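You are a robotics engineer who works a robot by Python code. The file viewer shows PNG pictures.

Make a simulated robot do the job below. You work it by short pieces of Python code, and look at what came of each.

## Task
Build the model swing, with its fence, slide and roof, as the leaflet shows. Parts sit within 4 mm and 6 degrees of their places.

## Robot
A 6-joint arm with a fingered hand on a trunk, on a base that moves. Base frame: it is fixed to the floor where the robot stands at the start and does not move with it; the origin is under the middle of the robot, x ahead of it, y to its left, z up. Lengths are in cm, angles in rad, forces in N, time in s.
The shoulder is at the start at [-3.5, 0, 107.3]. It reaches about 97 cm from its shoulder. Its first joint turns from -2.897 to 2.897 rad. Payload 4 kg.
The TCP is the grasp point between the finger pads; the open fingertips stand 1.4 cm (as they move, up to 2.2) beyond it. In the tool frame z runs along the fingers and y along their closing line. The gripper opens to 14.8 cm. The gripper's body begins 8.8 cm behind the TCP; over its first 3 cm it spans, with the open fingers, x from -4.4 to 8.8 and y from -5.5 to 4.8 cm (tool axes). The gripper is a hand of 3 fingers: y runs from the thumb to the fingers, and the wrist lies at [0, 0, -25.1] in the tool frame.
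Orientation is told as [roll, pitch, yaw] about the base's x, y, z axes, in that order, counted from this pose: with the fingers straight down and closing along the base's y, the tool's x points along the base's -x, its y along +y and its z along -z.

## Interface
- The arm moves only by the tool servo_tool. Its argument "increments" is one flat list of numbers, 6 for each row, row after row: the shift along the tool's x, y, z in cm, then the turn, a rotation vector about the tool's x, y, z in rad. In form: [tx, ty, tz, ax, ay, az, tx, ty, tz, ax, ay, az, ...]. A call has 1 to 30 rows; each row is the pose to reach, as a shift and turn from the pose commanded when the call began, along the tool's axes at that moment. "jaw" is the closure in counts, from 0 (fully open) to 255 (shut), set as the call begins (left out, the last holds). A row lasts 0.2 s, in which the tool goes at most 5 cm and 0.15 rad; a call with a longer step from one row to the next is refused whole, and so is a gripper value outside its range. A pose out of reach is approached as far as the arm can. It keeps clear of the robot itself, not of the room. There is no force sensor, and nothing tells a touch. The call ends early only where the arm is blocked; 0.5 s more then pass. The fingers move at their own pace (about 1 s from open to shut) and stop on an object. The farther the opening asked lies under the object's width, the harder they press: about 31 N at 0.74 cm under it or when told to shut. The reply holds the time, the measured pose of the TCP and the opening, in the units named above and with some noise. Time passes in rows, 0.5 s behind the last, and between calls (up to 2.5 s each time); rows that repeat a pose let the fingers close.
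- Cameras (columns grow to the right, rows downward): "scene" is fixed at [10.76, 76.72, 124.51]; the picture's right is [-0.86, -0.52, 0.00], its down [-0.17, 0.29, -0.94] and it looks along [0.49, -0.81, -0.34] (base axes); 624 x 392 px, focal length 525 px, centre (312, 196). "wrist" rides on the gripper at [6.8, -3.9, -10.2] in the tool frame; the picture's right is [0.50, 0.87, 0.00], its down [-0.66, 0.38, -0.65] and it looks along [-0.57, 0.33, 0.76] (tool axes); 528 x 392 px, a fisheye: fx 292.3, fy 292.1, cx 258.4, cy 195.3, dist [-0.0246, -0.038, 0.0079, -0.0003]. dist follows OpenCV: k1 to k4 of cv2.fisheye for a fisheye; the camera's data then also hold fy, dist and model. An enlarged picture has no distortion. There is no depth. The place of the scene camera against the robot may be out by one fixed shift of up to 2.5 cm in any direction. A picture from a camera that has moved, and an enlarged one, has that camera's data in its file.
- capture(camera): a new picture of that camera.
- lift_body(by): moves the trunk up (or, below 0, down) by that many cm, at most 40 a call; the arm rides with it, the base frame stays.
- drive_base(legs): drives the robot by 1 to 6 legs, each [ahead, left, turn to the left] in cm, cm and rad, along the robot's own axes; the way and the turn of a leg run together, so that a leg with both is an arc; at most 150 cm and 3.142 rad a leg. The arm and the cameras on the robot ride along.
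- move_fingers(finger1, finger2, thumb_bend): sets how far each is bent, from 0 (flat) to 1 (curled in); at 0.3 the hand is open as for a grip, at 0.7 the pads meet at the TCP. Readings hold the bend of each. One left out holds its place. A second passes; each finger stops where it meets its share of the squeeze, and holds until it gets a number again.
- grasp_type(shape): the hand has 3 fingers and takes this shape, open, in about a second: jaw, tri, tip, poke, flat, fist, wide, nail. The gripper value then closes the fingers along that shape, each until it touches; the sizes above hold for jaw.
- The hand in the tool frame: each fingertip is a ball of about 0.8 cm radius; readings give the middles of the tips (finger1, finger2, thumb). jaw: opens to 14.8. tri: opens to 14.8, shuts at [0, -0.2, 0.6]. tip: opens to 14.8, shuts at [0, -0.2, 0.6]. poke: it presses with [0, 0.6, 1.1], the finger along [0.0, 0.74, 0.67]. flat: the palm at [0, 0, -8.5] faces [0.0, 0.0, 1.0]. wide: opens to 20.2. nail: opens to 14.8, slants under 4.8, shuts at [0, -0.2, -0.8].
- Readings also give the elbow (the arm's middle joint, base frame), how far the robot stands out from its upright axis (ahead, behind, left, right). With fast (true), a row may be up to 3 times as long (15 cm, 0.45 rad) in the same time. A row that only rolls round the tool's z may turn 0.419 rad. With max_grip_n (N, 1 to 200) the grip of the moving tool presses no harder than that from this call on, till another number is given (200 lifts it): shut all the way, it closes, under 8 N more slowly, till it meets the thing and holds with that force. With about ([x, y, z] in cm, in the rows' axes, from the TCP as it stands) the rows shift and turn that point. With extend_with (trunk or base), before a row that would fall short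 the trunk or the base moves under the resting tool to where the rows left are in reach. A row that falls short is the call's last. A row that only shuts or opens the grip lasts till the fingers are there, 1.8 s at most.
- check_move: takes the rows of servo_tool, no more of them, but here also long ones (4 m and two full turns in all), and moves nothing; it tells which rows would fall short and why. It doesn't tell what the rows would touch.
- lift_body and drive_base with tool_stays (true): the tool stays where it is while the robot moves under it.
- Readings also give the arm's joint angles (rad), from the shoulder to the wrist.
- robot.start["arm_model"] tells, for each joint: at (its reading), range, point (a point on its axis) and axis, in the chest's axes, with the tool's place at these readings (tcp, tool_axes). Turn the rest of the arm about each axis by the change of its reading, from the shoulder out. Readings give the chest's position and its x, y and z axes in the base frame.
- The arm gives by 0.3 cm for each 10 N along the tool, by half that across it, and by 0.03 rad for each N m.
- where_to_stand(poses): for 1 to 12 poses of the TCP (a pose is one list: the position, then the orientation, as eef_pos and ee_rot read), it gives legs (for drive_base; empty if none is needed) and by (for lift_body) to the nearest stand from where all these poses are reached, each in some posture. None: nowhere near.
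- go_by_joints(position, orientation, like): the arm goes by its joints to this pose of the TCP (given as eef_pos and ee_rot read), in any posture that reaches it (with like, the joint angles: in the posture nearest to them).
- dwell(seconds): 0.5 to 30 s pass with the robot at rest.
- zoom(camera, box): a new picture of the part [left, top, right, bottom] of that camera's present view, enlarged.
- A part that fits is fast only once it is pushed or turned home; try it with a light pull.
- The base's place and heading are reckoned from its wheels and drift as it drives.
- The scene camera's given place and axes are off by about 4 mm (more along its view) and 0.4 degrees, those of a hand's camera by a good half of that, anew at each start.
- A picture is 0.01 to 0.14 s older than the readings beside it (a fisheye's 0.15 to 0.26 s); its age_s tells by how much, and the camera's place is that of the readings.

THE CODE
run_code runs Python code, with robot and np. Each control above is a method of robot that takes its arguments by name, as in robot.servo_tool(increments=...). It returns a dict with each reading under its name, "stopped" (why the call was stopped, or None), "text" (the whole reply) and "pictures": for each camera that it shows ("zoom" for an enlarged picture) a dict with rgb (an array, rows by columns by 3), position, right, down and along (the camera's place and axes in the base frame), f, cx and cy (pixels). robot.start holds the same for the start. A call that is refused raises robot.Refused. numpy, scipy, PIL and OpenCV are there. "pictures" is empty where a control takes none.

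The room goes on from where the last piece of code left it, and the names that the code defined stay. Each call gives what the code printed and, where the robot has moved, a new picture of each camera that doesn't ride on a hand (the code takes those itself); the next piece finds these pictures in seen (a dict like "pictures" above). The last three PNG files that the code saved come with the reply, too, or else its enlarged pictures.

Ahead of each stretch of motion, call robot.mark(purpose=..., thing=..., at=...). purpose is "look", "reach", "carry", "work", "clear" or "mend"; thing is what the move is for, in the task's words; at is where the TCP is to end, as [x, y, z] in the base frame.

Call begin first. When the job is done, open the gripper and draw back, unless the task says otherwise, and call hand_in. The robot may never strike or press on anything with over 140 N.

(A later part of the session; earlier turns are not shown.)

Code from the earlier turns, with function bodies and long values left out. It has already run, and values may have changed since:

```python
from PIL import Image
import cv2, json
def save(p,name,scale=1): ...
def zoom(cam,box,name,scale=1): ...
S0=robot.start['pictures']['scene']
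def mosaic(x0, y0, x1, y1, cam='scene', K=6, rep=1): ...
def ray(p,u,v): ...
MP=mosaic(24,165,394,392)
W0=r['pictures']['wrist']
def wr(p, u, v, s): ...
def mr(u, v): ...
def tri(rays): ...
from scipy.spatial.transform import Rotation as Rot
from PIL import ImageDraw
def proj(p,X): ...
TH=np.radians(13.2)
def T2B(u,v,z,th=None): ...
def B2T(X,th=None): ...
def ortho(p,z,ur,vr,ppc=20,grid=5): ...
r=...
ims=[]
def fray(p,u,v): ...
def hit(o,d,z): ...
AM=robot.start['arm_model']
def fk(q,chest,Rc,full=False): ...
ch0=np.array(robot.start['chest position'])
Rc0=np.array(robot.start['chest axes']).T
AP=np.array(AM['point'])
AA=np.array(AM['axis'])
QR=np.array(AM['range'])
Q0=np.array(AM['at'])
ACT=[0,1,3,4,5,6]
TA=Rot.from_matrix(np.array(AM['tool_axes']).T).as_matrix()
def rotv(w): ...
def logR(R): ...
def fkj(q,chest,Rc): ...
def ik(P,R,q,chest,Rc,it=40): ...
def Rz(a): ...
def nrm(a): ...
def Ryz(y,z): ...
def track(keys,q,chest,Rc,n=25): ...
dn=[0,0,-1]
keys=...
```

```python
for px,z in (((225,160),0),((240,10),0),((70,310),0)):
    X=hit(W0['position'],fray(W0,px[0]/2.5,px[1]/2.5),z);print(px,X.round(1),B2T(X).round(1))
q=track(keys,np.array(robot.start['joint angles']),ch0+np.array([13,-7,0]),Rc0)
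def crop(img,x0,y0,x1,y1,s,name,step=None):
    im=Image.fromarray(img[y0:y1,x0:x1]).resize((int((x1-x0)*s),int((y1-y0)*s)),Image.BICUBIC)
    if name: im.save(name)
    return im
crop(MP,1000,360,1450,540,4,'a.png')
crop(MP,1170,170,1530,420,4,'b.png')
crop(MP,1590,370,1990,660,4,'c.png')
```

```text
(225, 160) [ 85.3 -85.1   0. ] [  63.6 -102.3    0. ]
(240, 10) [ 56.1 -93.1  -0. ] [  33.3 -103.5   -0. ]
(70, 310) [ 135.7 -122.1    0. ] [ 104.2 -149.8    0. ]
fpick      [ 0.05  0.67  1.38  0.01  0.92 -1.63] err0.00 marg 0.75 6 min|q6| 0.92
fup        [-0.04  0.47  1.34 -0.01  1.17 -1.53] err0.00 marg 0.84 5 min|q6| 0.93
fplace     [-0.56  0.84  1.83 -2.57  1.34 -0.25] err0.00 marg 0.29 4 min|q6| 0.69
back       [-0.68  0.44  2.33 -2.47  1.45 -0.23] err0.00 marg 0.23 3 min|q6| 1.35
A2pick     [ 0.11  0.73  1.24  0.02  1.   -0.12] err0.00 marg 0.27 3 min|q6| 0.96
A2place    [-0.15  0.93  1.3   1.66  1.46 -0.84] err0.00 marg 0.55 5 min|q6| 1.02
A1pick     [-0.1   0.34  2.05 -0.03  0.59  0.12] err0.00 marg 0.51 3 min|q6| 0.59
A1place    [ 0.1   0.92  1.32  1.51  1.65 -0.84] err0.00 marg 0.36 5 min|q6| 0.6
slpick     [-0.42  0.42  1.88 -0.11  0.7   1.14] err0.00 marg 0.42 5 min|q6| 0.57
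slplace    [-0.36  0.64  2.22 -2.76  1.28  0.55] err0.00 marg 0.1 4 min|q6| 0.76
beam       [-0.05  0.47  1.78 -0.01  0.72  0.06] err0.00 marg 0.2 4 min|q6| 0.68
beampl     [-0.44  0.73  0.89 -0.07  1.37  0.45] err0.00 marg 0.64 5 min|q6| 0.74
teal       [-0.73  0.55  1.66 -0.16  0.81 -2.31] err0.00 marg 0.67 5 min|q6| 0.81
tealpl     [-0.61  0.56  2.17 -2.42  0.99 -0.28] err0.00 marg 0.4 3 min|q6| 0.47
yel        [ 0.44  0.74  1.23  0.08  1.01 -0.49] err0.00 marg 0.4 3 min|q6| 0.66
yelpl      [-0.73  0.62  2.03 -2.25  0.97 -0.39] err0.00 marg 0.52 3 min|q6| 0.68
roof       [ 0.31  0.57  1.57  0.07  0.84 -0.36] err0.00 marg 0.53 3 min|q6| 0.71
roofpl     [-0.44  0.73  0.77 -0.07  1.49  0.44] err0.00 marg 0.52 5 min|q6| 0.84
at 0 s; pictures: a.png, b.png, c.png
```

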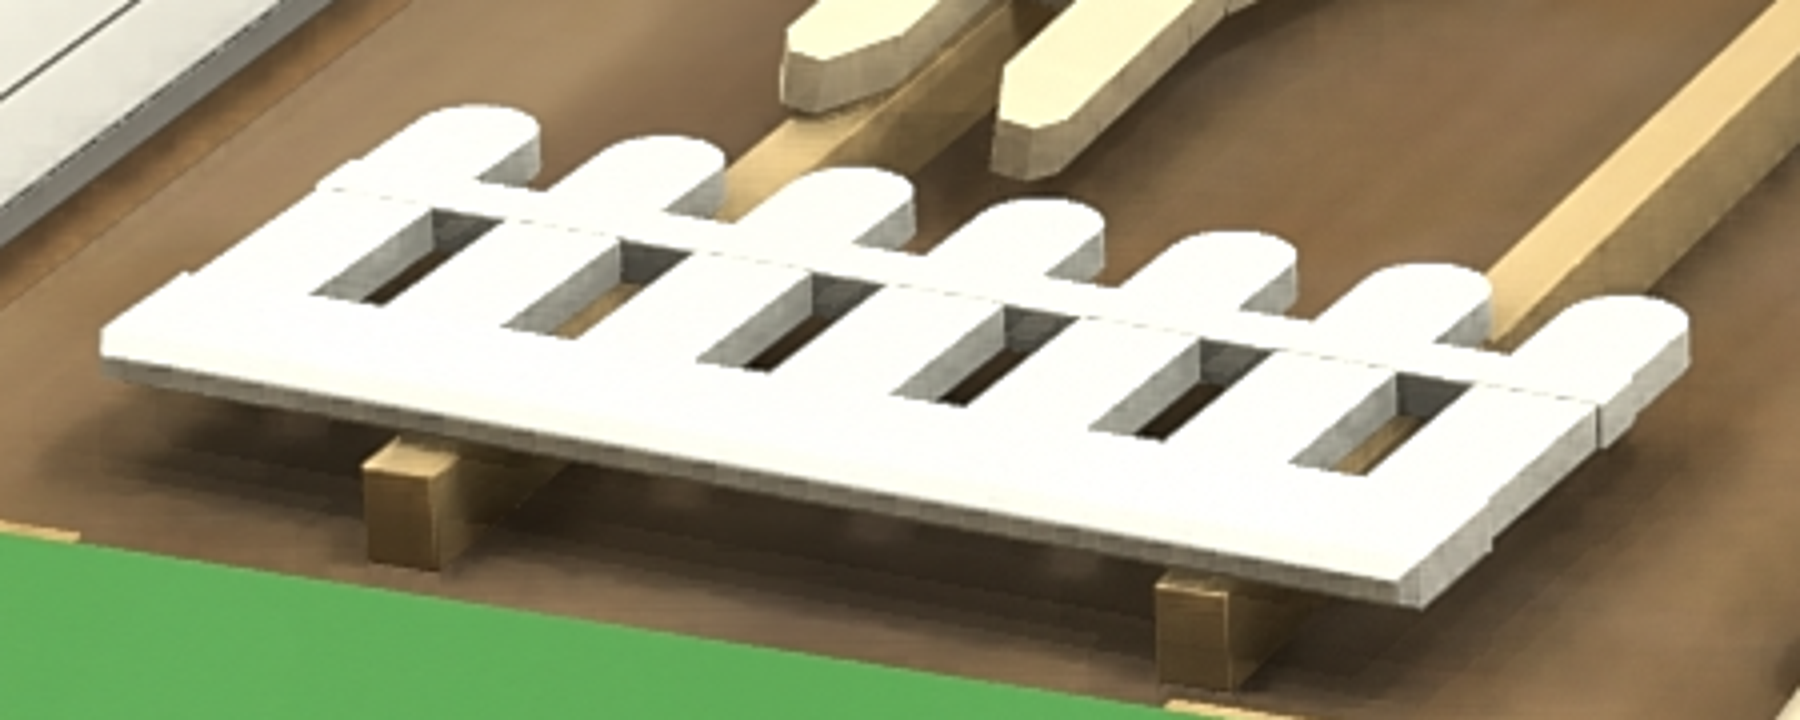

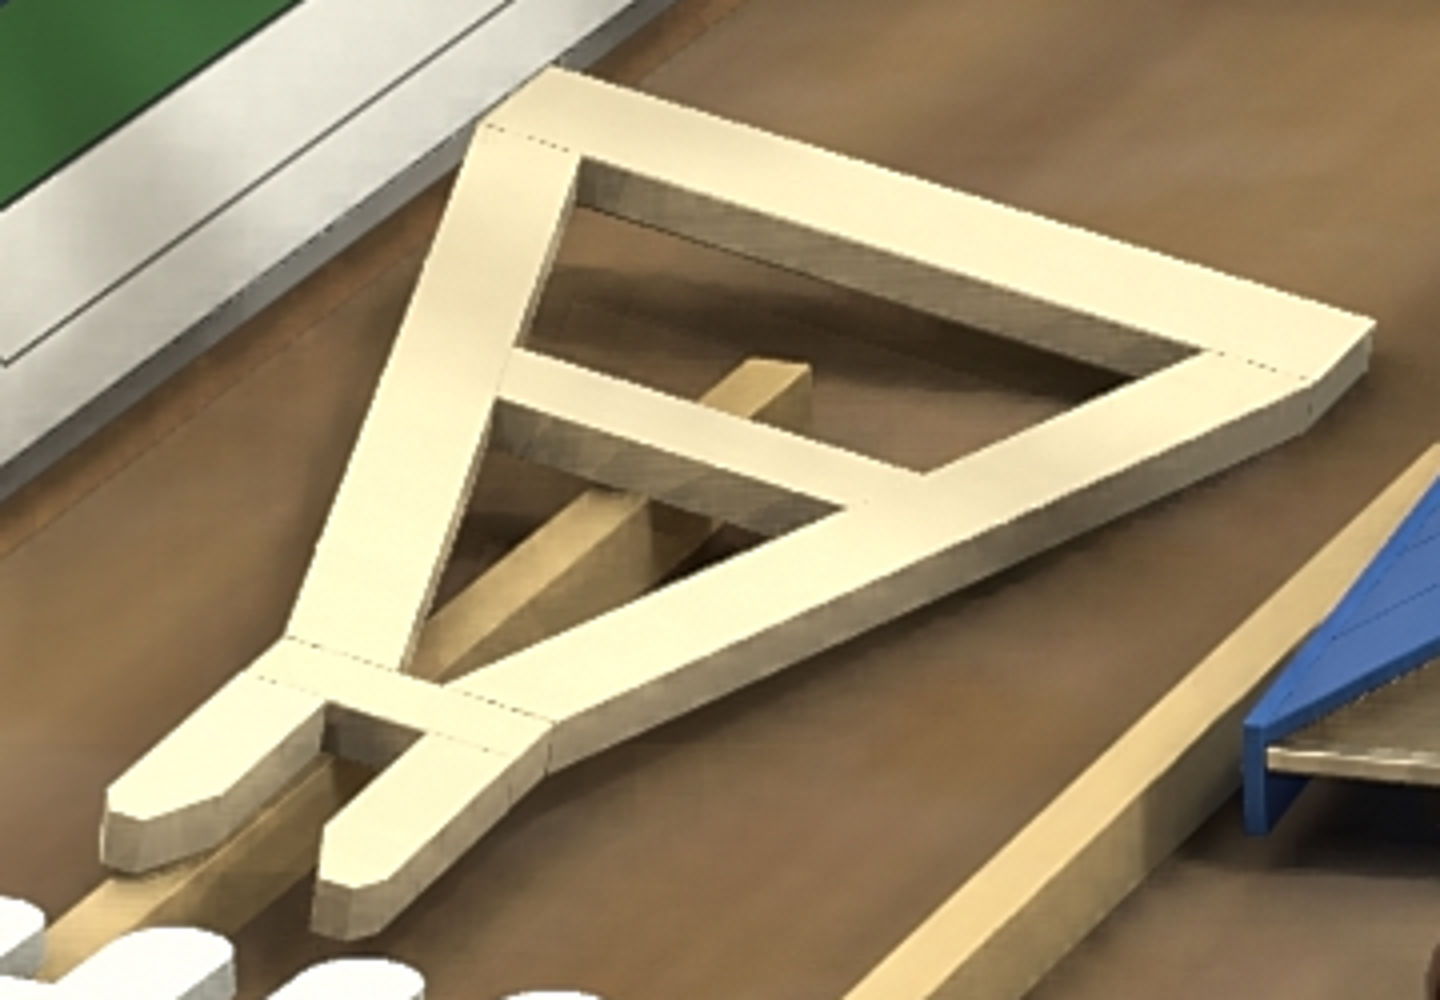

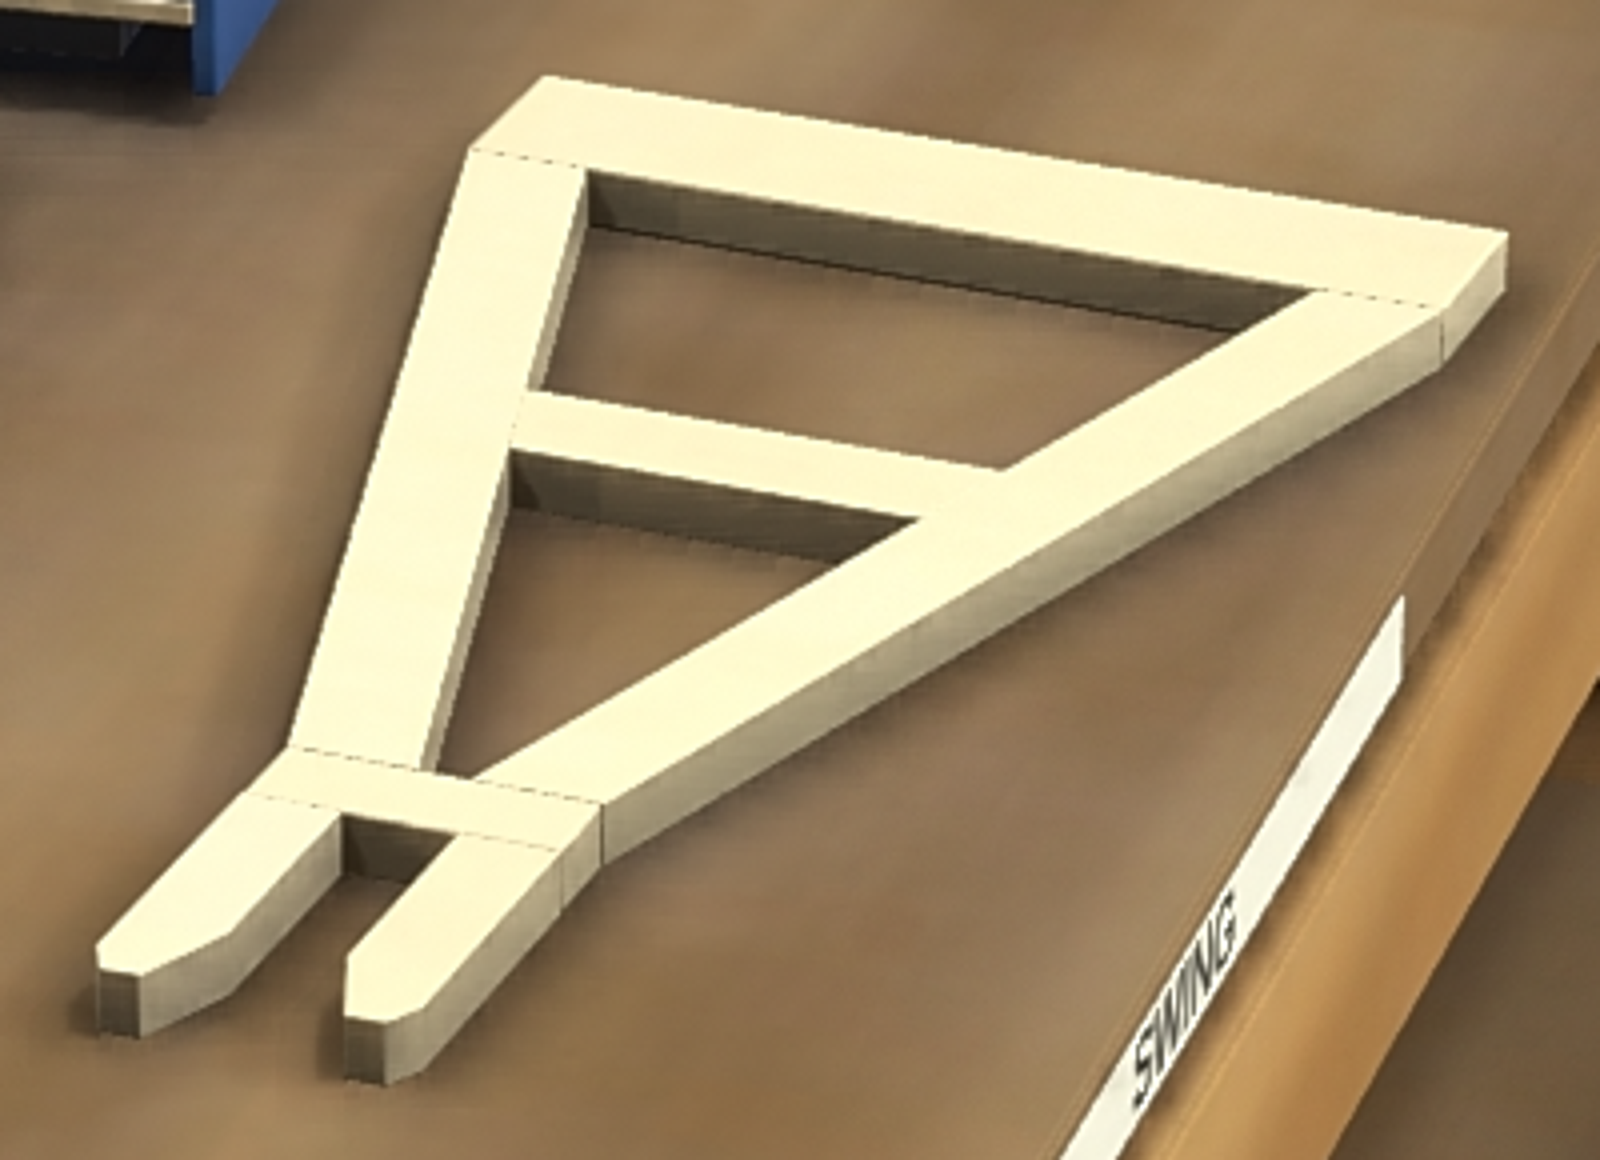

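```python
tgt=T2B(13.,-7.,0)[:2]
leg=Rz(-TH/2)[:2,:2]@tgt
print(leg)
robot.mark(purpose='reach',thing='fence',at=[float(x) for x in T2B(45.7,-32.2,110.5)])
r=robot.drive_base(legs=[[float(leg[0]),float(leg[1]),float(TH)]])
print(r['text'])
last=r
W1=robot.capture(camera='wrist')['pictures']['wrist'];print({k:v for k,v in W1.items() if k!='rgb'})
save(W1,'a.png',2.5)
```

```text
[13.71840601 -5.4594264 ]
t: 1.9
eef_pos: [51.53, -20.83, 110.52]
ee_rot: [-0.001, -0.001, 0.229]
width: 14.76
shape: jaw
bend: [0.3, 0.3, 0.3]
fingertips: [[7.11, 4.12, 0.62], [-7.11, 4.08, 0.56], [-0.02, -8.22, 0.61]]
joint angles: [0.682, 0.038, 0.0, 1.738, 0.112, 1.236, -2.283]
elbow: [21.17, -5.5, 143.61]
trunk travel left (down, up): [-22.5, 9.1]
robot x, y, heading: [13.91, -3.69, 0.233]
stands out: [40.9, 30.2, 34.0, 34.2]
chest position: [7.69, -5.29, 107.66]
chest axes: [[0.9597, 0.225, -0.1681], [-0.2282, 0.9736, -0.0002], [0.1637, 0.0385, 0.9858]]
{'position': array([ 45.59, -26.24, 120.68]), 'right': array([-6.842e-01,  7.293e-01, -3.000e-04]), 'down': array([0.5522, 0.5183, 0.6531]), 'along': array([ 0.4764,  0.4466, -0.7574]), 'f': 292.3, 'cx': 258.4, 'cy': 195.3, 'fy': 292.1, 'dist': array([-0.0246, -0.038 ,  0.0079, -0.0003]), 'model': 'fisheye', 'age_s': 0.214}
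at 2 s; pictures: scene, a.png
```

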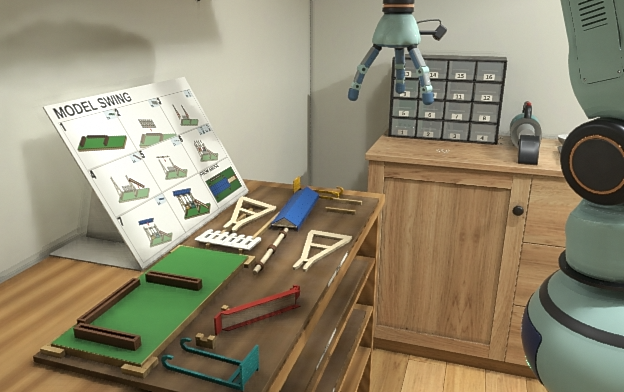

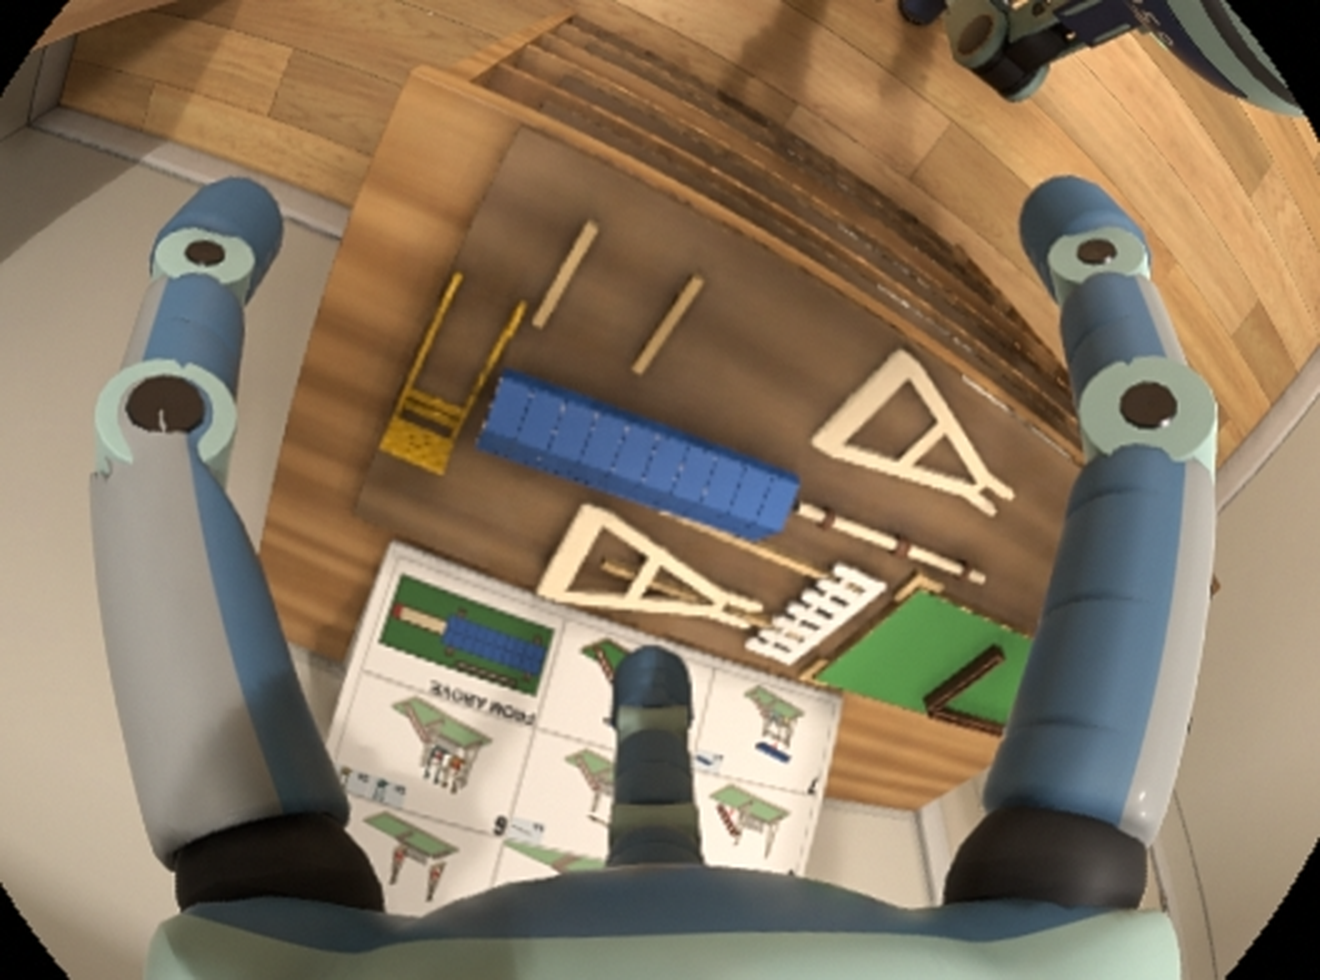

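```python
def fproj(p,X):
    X=np.atleast_2d(np.asarray(X,float));d=X-p['position']
    x=d@p['right'];y=d@p['down'];z=d@p['along']
    r=np.hypot(x,y)+1e-12;th=np.arctan2(r,z);k=p['dist']
    td=th*(1+k[0]*th**2+k[1]*th**4+k[2]*th**6+k[3]*th**8)
    return np.stack([p['cx']+p['f']*td*x/r,p['cy']+p['fy']*td*y/r],-1)
LOG=[]
def rec(r):
    global last,WC
    last=r; WC=robot.capture(camera='wrist')['pictures']['wrist']
    LOG.append((({k:v for k,v in r.items() if k not in('pictures','text')}),WC))
rec(last)
def tiles(cam,box,size):
    x0,y0,x1,y1=box; W,H=(528,392) if cam=='wrist' else (624,392)
    sw=size; sh=size if cam=='wrist' else size*392/624
    nx=max(1,int(np.ceil((x1-x0)/(sw*0.92))));ny=max(1,int(np.ceil((y1-y0)/(sh*0.92))))
    out=[]
    for cy in (y0+(np.arange(ny)+.5)*(y1-y0)/ny):
        for cx in (x0+(np.arange(nx)+.5)*(x1-x0)/nx):
            a=int(np.clip(round(cx-sw/2),0,W-sw));b=int(np.clip(round(cy-sh/2),0,H-sh))
            out.append(robot.zoom(camera=cam,box=[a,b,int(a+sw),int(b+sh)])['pictures']['zoom'])
    return out
def merge(ts,f=None,maxw=2400):
    # one pinhole picture from tiles with the same axes
    f=f or np.median([t['f'] for t in ts])
    ex=np.array([[(0-t['cx'])/t['f'],(0-t['cy'])/t['f'],(t['rgb'].shape[1]-t['cx'])/t['f'],(t['rgb'].shape[0]-t['cy'])/t['f']] for t in ts])
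    x0,y0=ex[:,0].min(),ex[:,1].min();x1,y1=ex[:,2].max(),ex[:,3].max()
    f=min(f,maxw/(x1-x0),maxw/(y1-y0));W=int((x1-x0)*f);H=int((y1-y0)*f);cx=-x0*f;cy=-y0*f
    out=np.zeros((H,W,3),np.float32);wt=np.zeros((H,W),np.float32)
    for t in ts:
        a=f/t['f'];M=np.array([[a,0,cx-a*t['cx']+.5*a-.5],[0,a,cy-a*t['cy']+.5*a-.5]])
        m=np.zeros(t['rgb'].shape[:2],np.float32);m[3:-3,3:-3]=1
        m=cv2.warpAffine(m,M,(W,H))*t['f']**2
        out+=cv2.warpAffine(t['rgb'].astype(np.float32),M,(W,H),flags=cv2.INTER_CUBIC)*m[...,None];wt+=m
    p={k:np.array(ts[0][k]) for k in('position','right','down','along')}
    p.update(f=f,cx=cx,cy=cy,rgb=(out/np.maximum(wt,1e-6)[...,None]).clip(0,255).astype(np.uint8));return p
V1=merge(tiles('wrist',[140,40,420,300],88),f=1500)
V1['k']=0
print(V1['rgb'].shape,V1['f'],V1['cx'],V1['cy'])
save(V1,'a.png')
H1=merge(tiles('scene',[340,0,450,110],104))
save(H1,'b.png');print(H1['f'],H1['cx'],H1['cy'])
```

```text
(1968, 2058, 3) 1500 847.3521550283995 1190.1923076923078
3147.5 -24.0 1176.0
at 2 s; pictures: b.png
```

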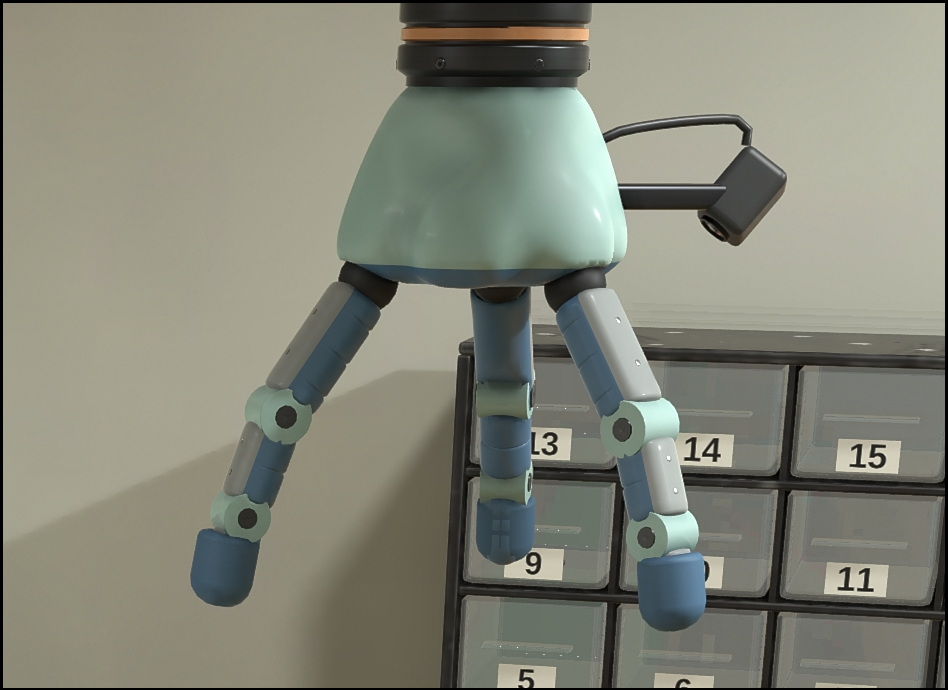

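```python
D0=np.diag([-1.,1,-1]); RT=Rz(TH)
def pose_of(r): return np.array(r['eef_pos']),Rot.from_euler('xyz',r['ee_rot']).as_matrix()@D0
def toT(P,R): return RT.T@P,RT.T@R
CH=[np.array(last['chest position'])];CR=[np.array(last['chest axes']).T]
def chest():
    return RT.T@np.mean(CH,0),RT.T@Rot.from_matrix(np.array(CR)).mean().as_matrix()
def cur():
    P,R=pose_of(last);return toT(P,R)
def plan(wps,P0,R0,vmax=3.2,wmax=0.13,blend=3.0,ramp=2.0,vend=None):
    # wps: list of (P,R[,v]) in table frame; smooth corner blending; returns rows of poses
    Ps=[P0]+[np.array(w[0],float) for w in wps];Rs=[R0]+[w[1] for w in wps]
    vs=[w[2] if len(w)>2 else vmax for w in wps]
    Pd=[P0];Qd=[R0];dt=0.05
    for i in range(len(wps)):
        w=logR(Rs[i+1]@Rs[i].T);T=max(np.linalg.norm(Ps[i+1]-Ps[i])/vs[i],np.linalg.norm(w)/wmax,dt)
        n=int(np.ceil(T/dt))
        for s in np.arange(1,n+1)/n: Pd.append(Ps[i]+s*(Ps[i+1]-Ps[i]));Qd.append(rotv(s*w)@Rs[i])
    k=max(1,int(ramp/dt));Pd=np.array([Pd[0]]*k+Pd+[Pd[-1]]*k);Q=Rot.from_matrix(np.array([Qd[0]]*k+Qd+[Qd[-1]]*k)).as_quat()
    for i in range(1,len(Q)):
        if Q[i]@Q[i-1]<0:Q[i]=-Q[i]
    ker=np.ones(k)/k
    Pd=np.array([np.convolve(Pd[:,j],ker,'valid') for j in range(3)]).T;Q=np.array([np.convolve(Q[:,j],ker,'valid') for j in range(4)]).T
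    n=max(1,int(np.ceil((len(Pd)-1)*dt)));idx=np.round(np.arange(1,n+1)/n*(len(Pd)-1)).astype(int)
    return [(Pd[i],Rot.from_quat(Q[i]).as_matrix()) for i in idx]
def simq(rows,verbose=True):
    q=np.array(last['joint angles']);c,Rc=chest();qs=[q];em=0
    for P,R in rows:
        q,e=ik(P,R,q,c,Rc);qs.append(q);em=max(em,e)
    qs=np.array(qs);marg=np.minimum(qs-QR[:,0],QR[:,1]-qs)[:,ACT].min(0)
    if verbose: print('rows',len(rows),'ikerr %.2f'%em,'margins',marg.round(2),'max dq',np.abs(np.diff(qs,axis=0))[:,ACT].max(0).round(2),'qend',q.round(2))
    return qs,em,marg
def incs(rows,P0,R0):
    out=[]
    for P,R in rows: out+=list(R0.T@(P-P0))+list(logR(R0.T@R))
    return [float(x) for x in out]
def run_rows(rows,P0,R0,**kw):
    i=0
    while i<len(rows):
        n=len(rows)-i; n=n if n<=30 else int(np.ceil(n/np.ceil(n/30)))
        ch=rows[i:i+n]
        r=robot.servo_tool(increments=incs(ch,P0,R0),**kw);kw={}
        P0,R0=ch[-1];i+=n
        if r['stopped']: print('STOPPED',r['stopped']);break
    rec(r);CH.append(np.array(r['chest position']));CR.append(np.array(r['chest axes']).T)
    P,R=cur();print('t',r['t'],'at',P.round(2),'err',(P-rows[-1][0]).round(2),logR(R@rows[-1][1].T).round(3),'w',r['width'],'bend',r['bend'],'chest',r['chest position'])
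    return r
def go(wps,dry=False,vmax=3.2,wmax=0.13,ramp=2.0,**kw):
    P0,R0=cur();rows=plan(wps,P0,R0,vmax,wmax,ramp=ramp)
    qs,em,marg=simq(rows)
    if dry: return rows
    assert em<0.1 and marg.min()>0.01
    return run_rows(rows,P0,R0,**kw)
def mark(purpose,thing,P): robot.mark(purpose=purpose,thing=thing,at=[float(round(x,1)) for x in RT@np.array(P,float)])
Rf=Ryz([0,1,0],dn)
P=[66,-10,99]
mark('reach','fence',P)
r=go([(P,Rf)])
print(r['text'])
save(WC,'a.png',2.5)
```

```text
rows 13 ikerr 0.00 margins [2.18 1.5  0.82 2.75 0.77 0.72] max dq [0.07 0.05 0.06 0.01 0.02 0.07] qend [ 0.06  0.43  0.    1.43  0.01  1.11 -1.63]
t 4.9 at [ 66.07 -10.05  98.95] err [ 0.07 -0.05 -0.05] [-0.001  0.001 -0.001] w 14.76 bend [0.3, 0.3, 0.3] chest [7.74, -5.31, 107.66]
t: 4.9
eef_pos: [66.62, 5.3, 98.95]
ee_rot: [-0.001, 0.001, 0.229]
width: 14.76
shape: jaw
bend: [0.3, 0.3, 0.3]
fingertips: [[7.11, 4.12, 0.62], [-7.11, 4.08, 0.56], [-0.02, -8.22, 0.61]]
joint angles: [0.058, 0.431, 0.0, 1.433, 0.01, 1.108, -1.63]
elbow: [34.39, -0.06, 135.98]
joints allow a turn about the tool's z of: [4.538, -1.222]
trunk travel left (down, up): [-22.5, 9.1]
robot x, y, heading: [13.94, -3.69, 0.233]
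stands out: [61.6, 30.2, 34.0, 26.0]
chest position: [7.74, -5.31, 107.66]
chest axes: [[0.9597, 0.2251, -0.1683], [-0.2284, 0.9736, 0.0], [0.1639, 0.0384, 0.9857]]
at 5 s; pictures: scene, a.png
```

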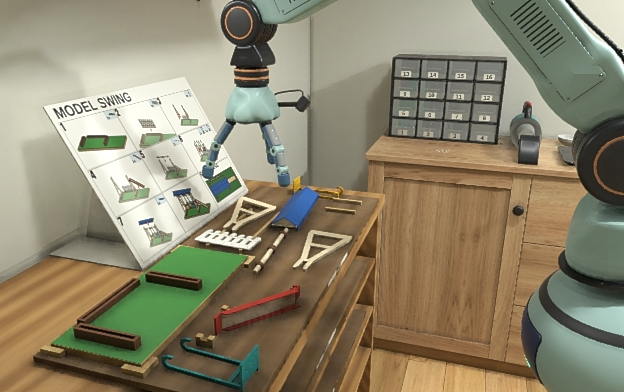

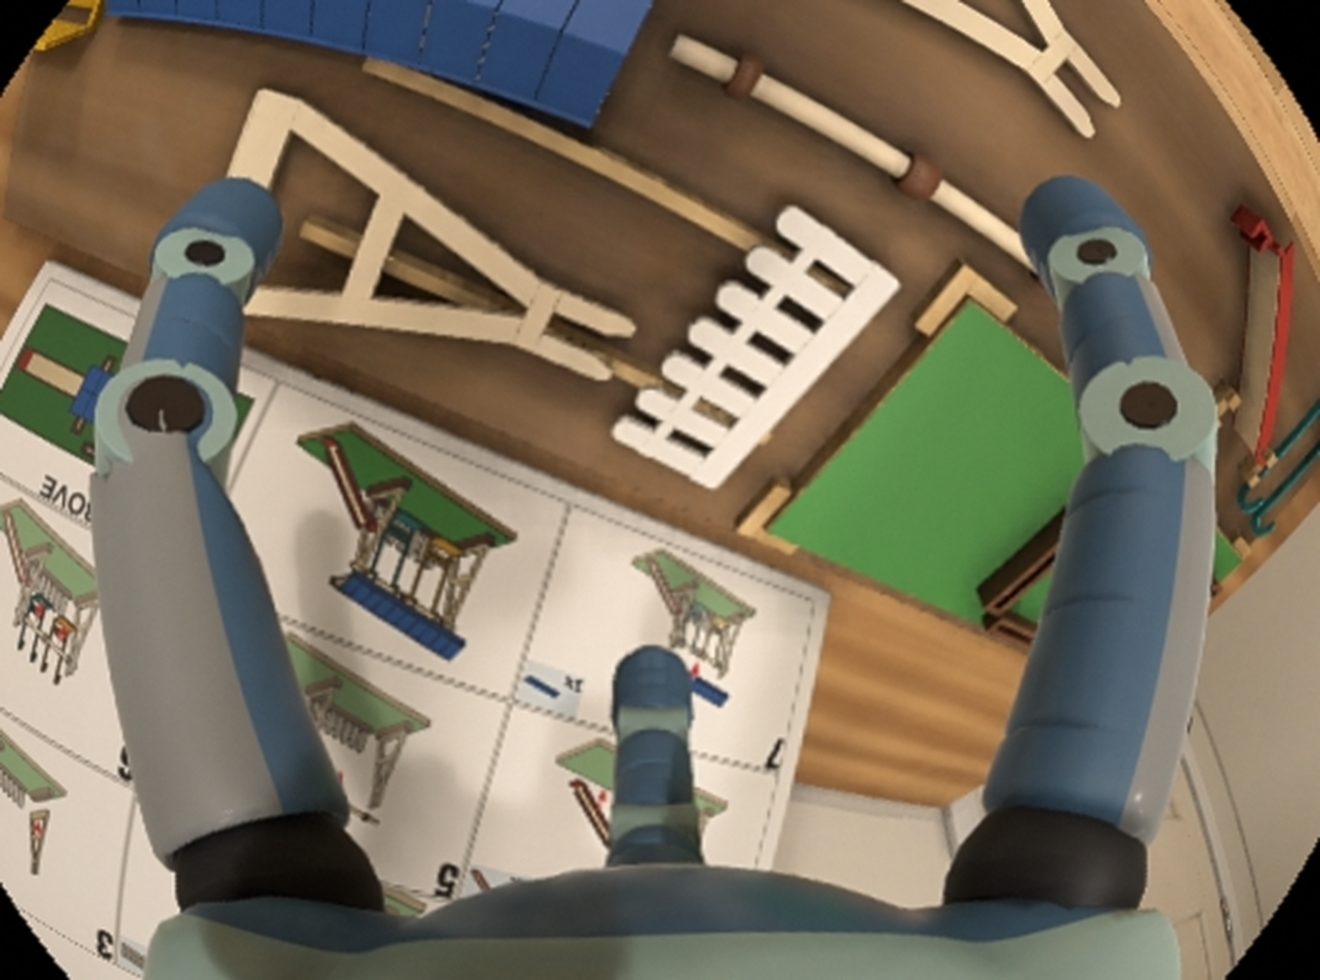

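```python
V2=merge(tiles('wrist',[90,10,420,280],88),f=1500,maxw=2800);V2['k']=1
print(V2['rgb'].shape,V2['f'],V2['cx'],V2['cy'])
H2=merge(tiles('scene',[195,60,320,195],104))
for r_,w_ in LOG:
    P,R=pose_of(r_);Rc_=np.array([w_['right'],w_['down'],w_['along']]).T
    pf,rf,_,_=fkj(np.array(r_['joint angles']),np.array(r_['chest position']),np.array(r_['chest axes']).T)
    print((R.T@(w_['position']-P)).round(2),(R.T@Rc_).round(4).tolist(),'fk',(pf-P).round(2),logR(rf@R.T).round(4),(rf.T@(w_['position']-pf)).round(2))
def rect(p,O,ex,ey,w,h,ppc):
    xs=(np.arange(int(w*ppc))+.5)/ppc;ys=(np.arange(int(h*ppc))+.5)/ppc
    Xg,Yg=np.meshgrid(xs,ys);X=np.asarray(O)+Xg[...,None]*np.asarray(ex)+Yg[...,None]*np.asarray(ey)
    q=(proj(p,X)-.5).astype(np.float32);return cv2.remap(p['rgb'],q[...,0],q[...,1],cv2.INTER_CUBIC)
ey=RT@np.array([-.5,0,-.866]);ex=RT@np.array([0,-1.,0]);O=RT@np.array([77.3,9.6,84.2])-12*ey
Image.fromarray(rect(V2,O,ex,ey,28,12,70)).save('a.png')
ortho(V2,86.2,(56,80),(-26,14),45).save('b.png')
```

```text
(2186, 2800, 3) 1490.9108918558404 1438.695815489244 1546.8940665169334
[  7.    -3.93 -10.16] [[0.5008, -0.6561, -0.5646], [0.8656, 0.3788, 0.3276], [-0.0011, -0.6528, 0.7576]] fk [-0.01  0.02 -0.15] [0.0002 0.0014 0.0015] [  7.02  -3.93 -10.31]
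[  6.87  -3.9  -10.16] [[0.5, -0.6547, -0.5669], [0.866, 0.3768, 0.3286], [-0.0016, -0.6552, 0.7554]] fk [ 0.05  0.01 -0.1 ] [ 0.0005 -0.0017 -0.0011] [  6.9   -3.91 -10.27]
at 5 s; pictures: a.png, b.png
```

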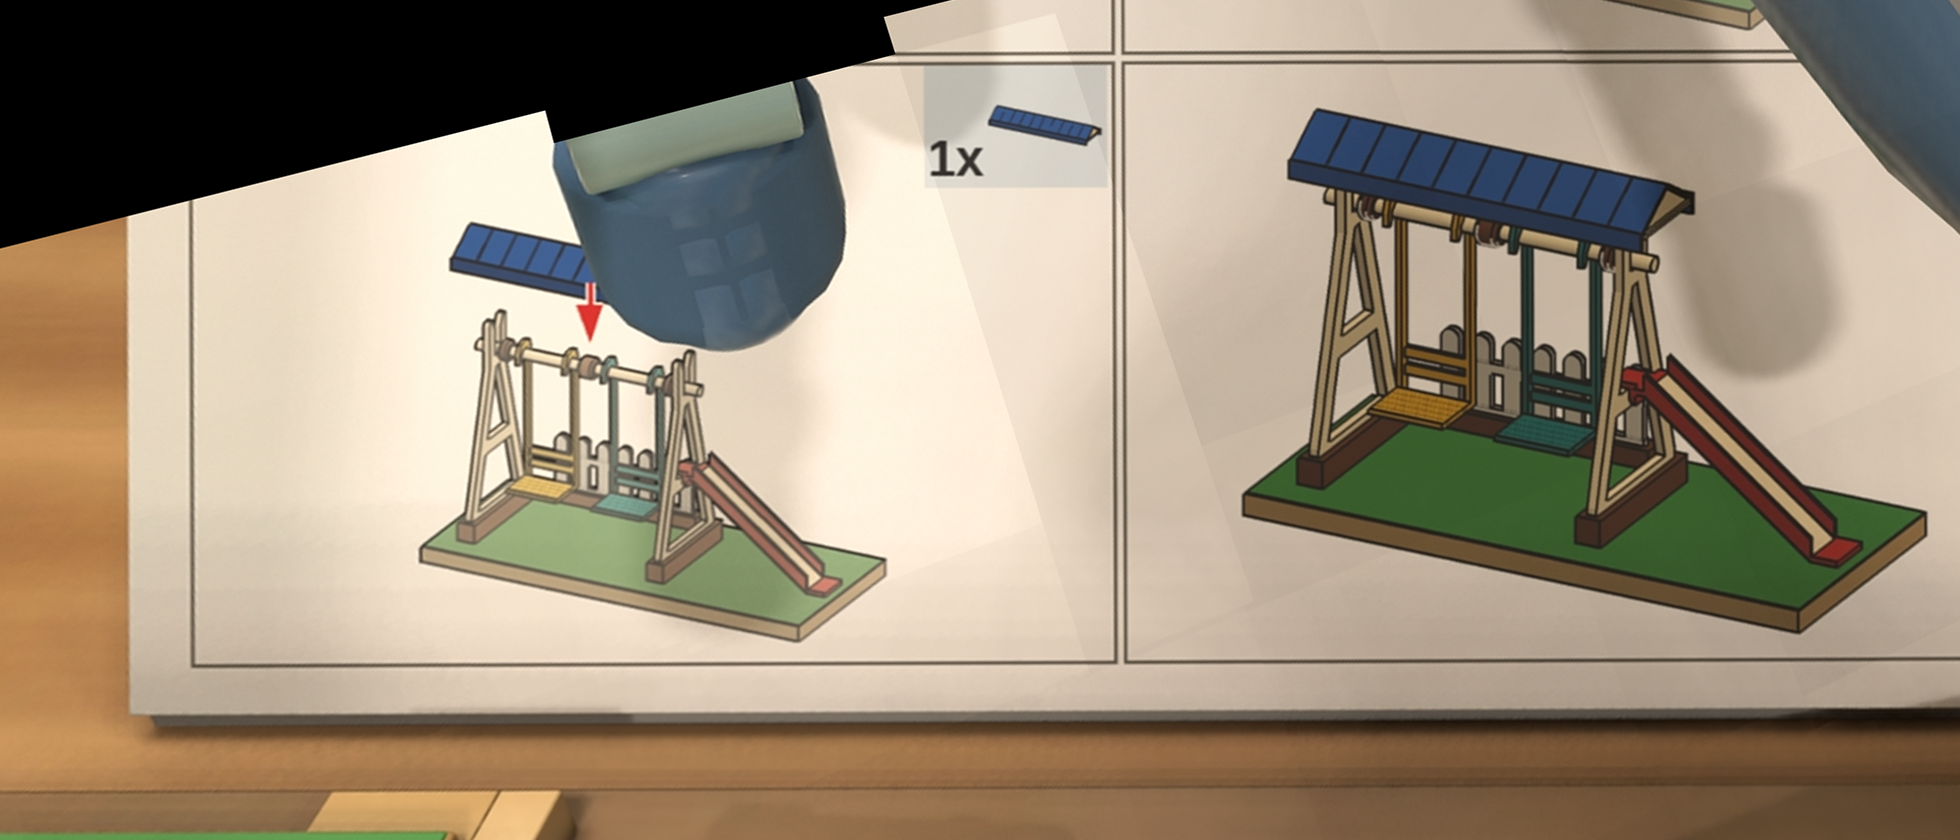

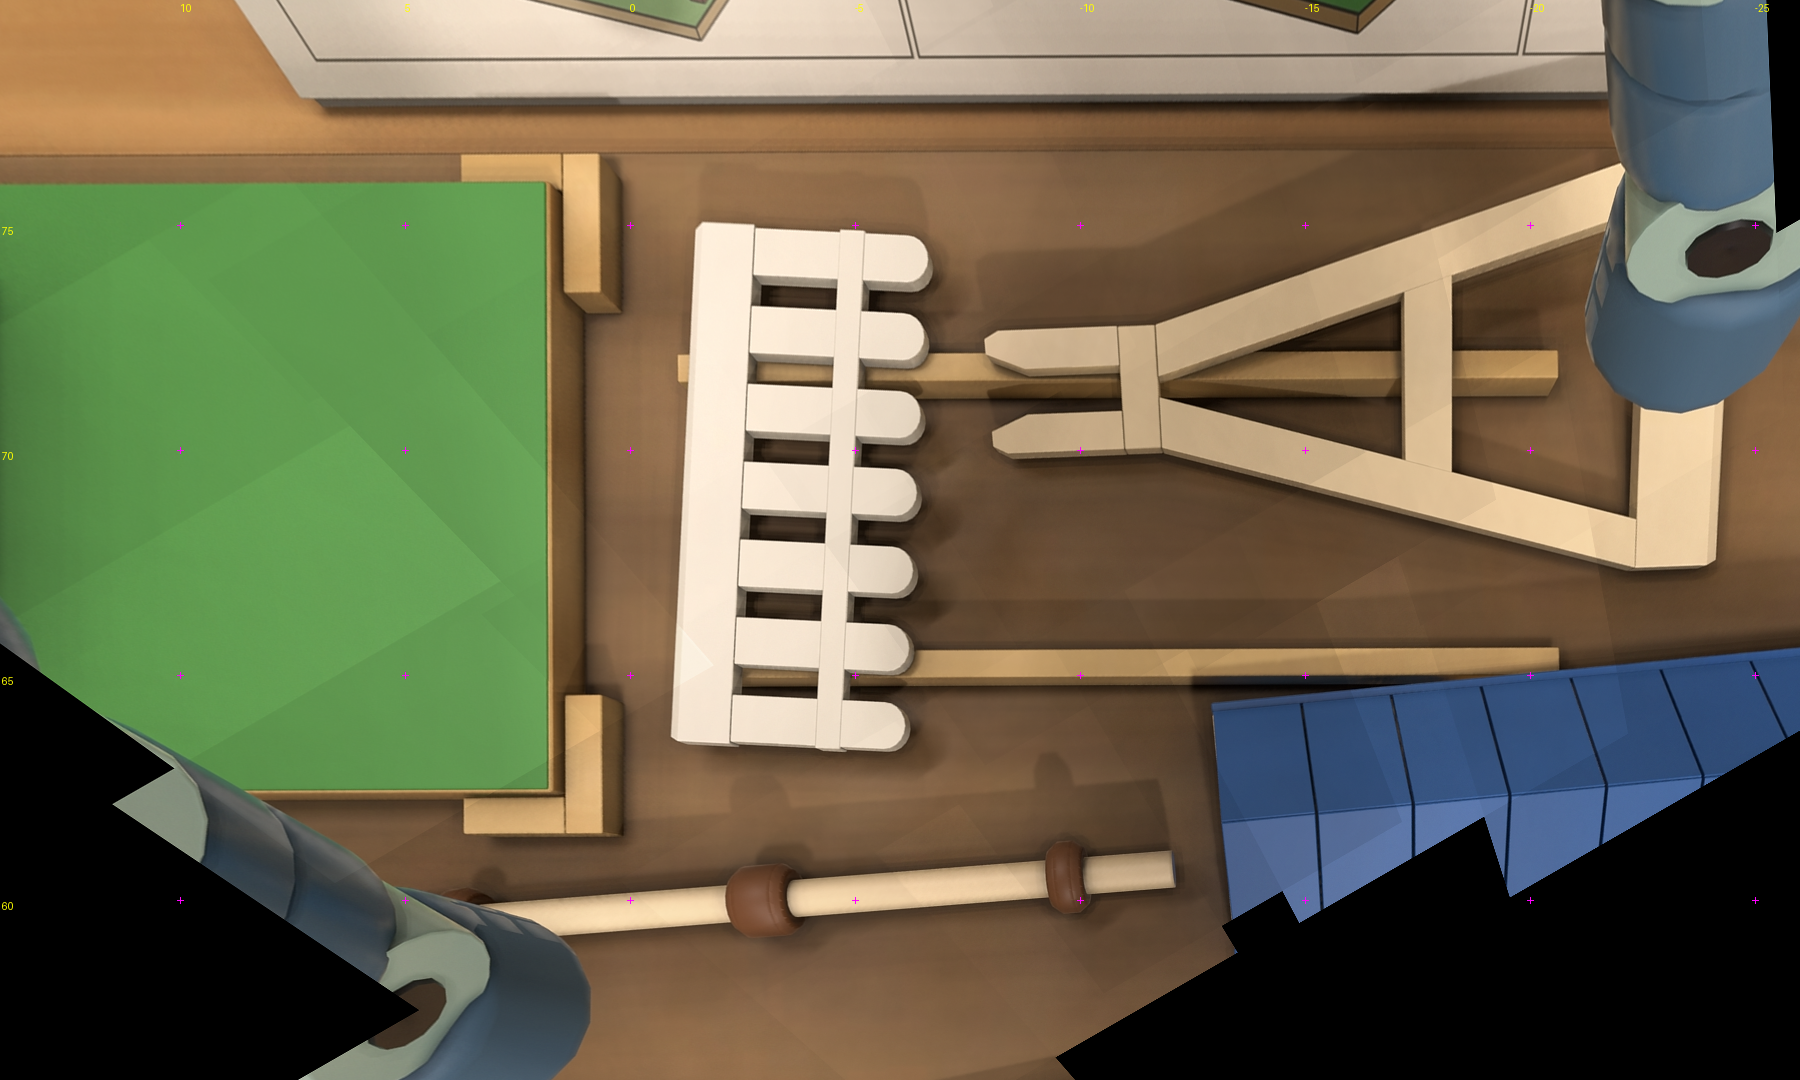

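```python
save(H2,'a.png',1.5);print(H2['rgb'].shape)
PW=[robot.zoom(camera='wrist',box=b)['pictures']['zoom'] for b in ([45,70,115,140],[30,130,100,200],[405,70,475,140],[425,130,495,200],[220,250,300,330],[220,300,300,380])]
Image.fromarray(np.concatenate([np.concatenate([p['rgb'] for p in PW[i:i+3]],1) for i in (0,3)],0)).save('b.png')
Image.fromarray(V1['rgb'][200:1750,100:1950]).save('c.png')
```

```text
(931, 1002, 3)
at 5 s; pictures: a.png, b.png, c.png
```

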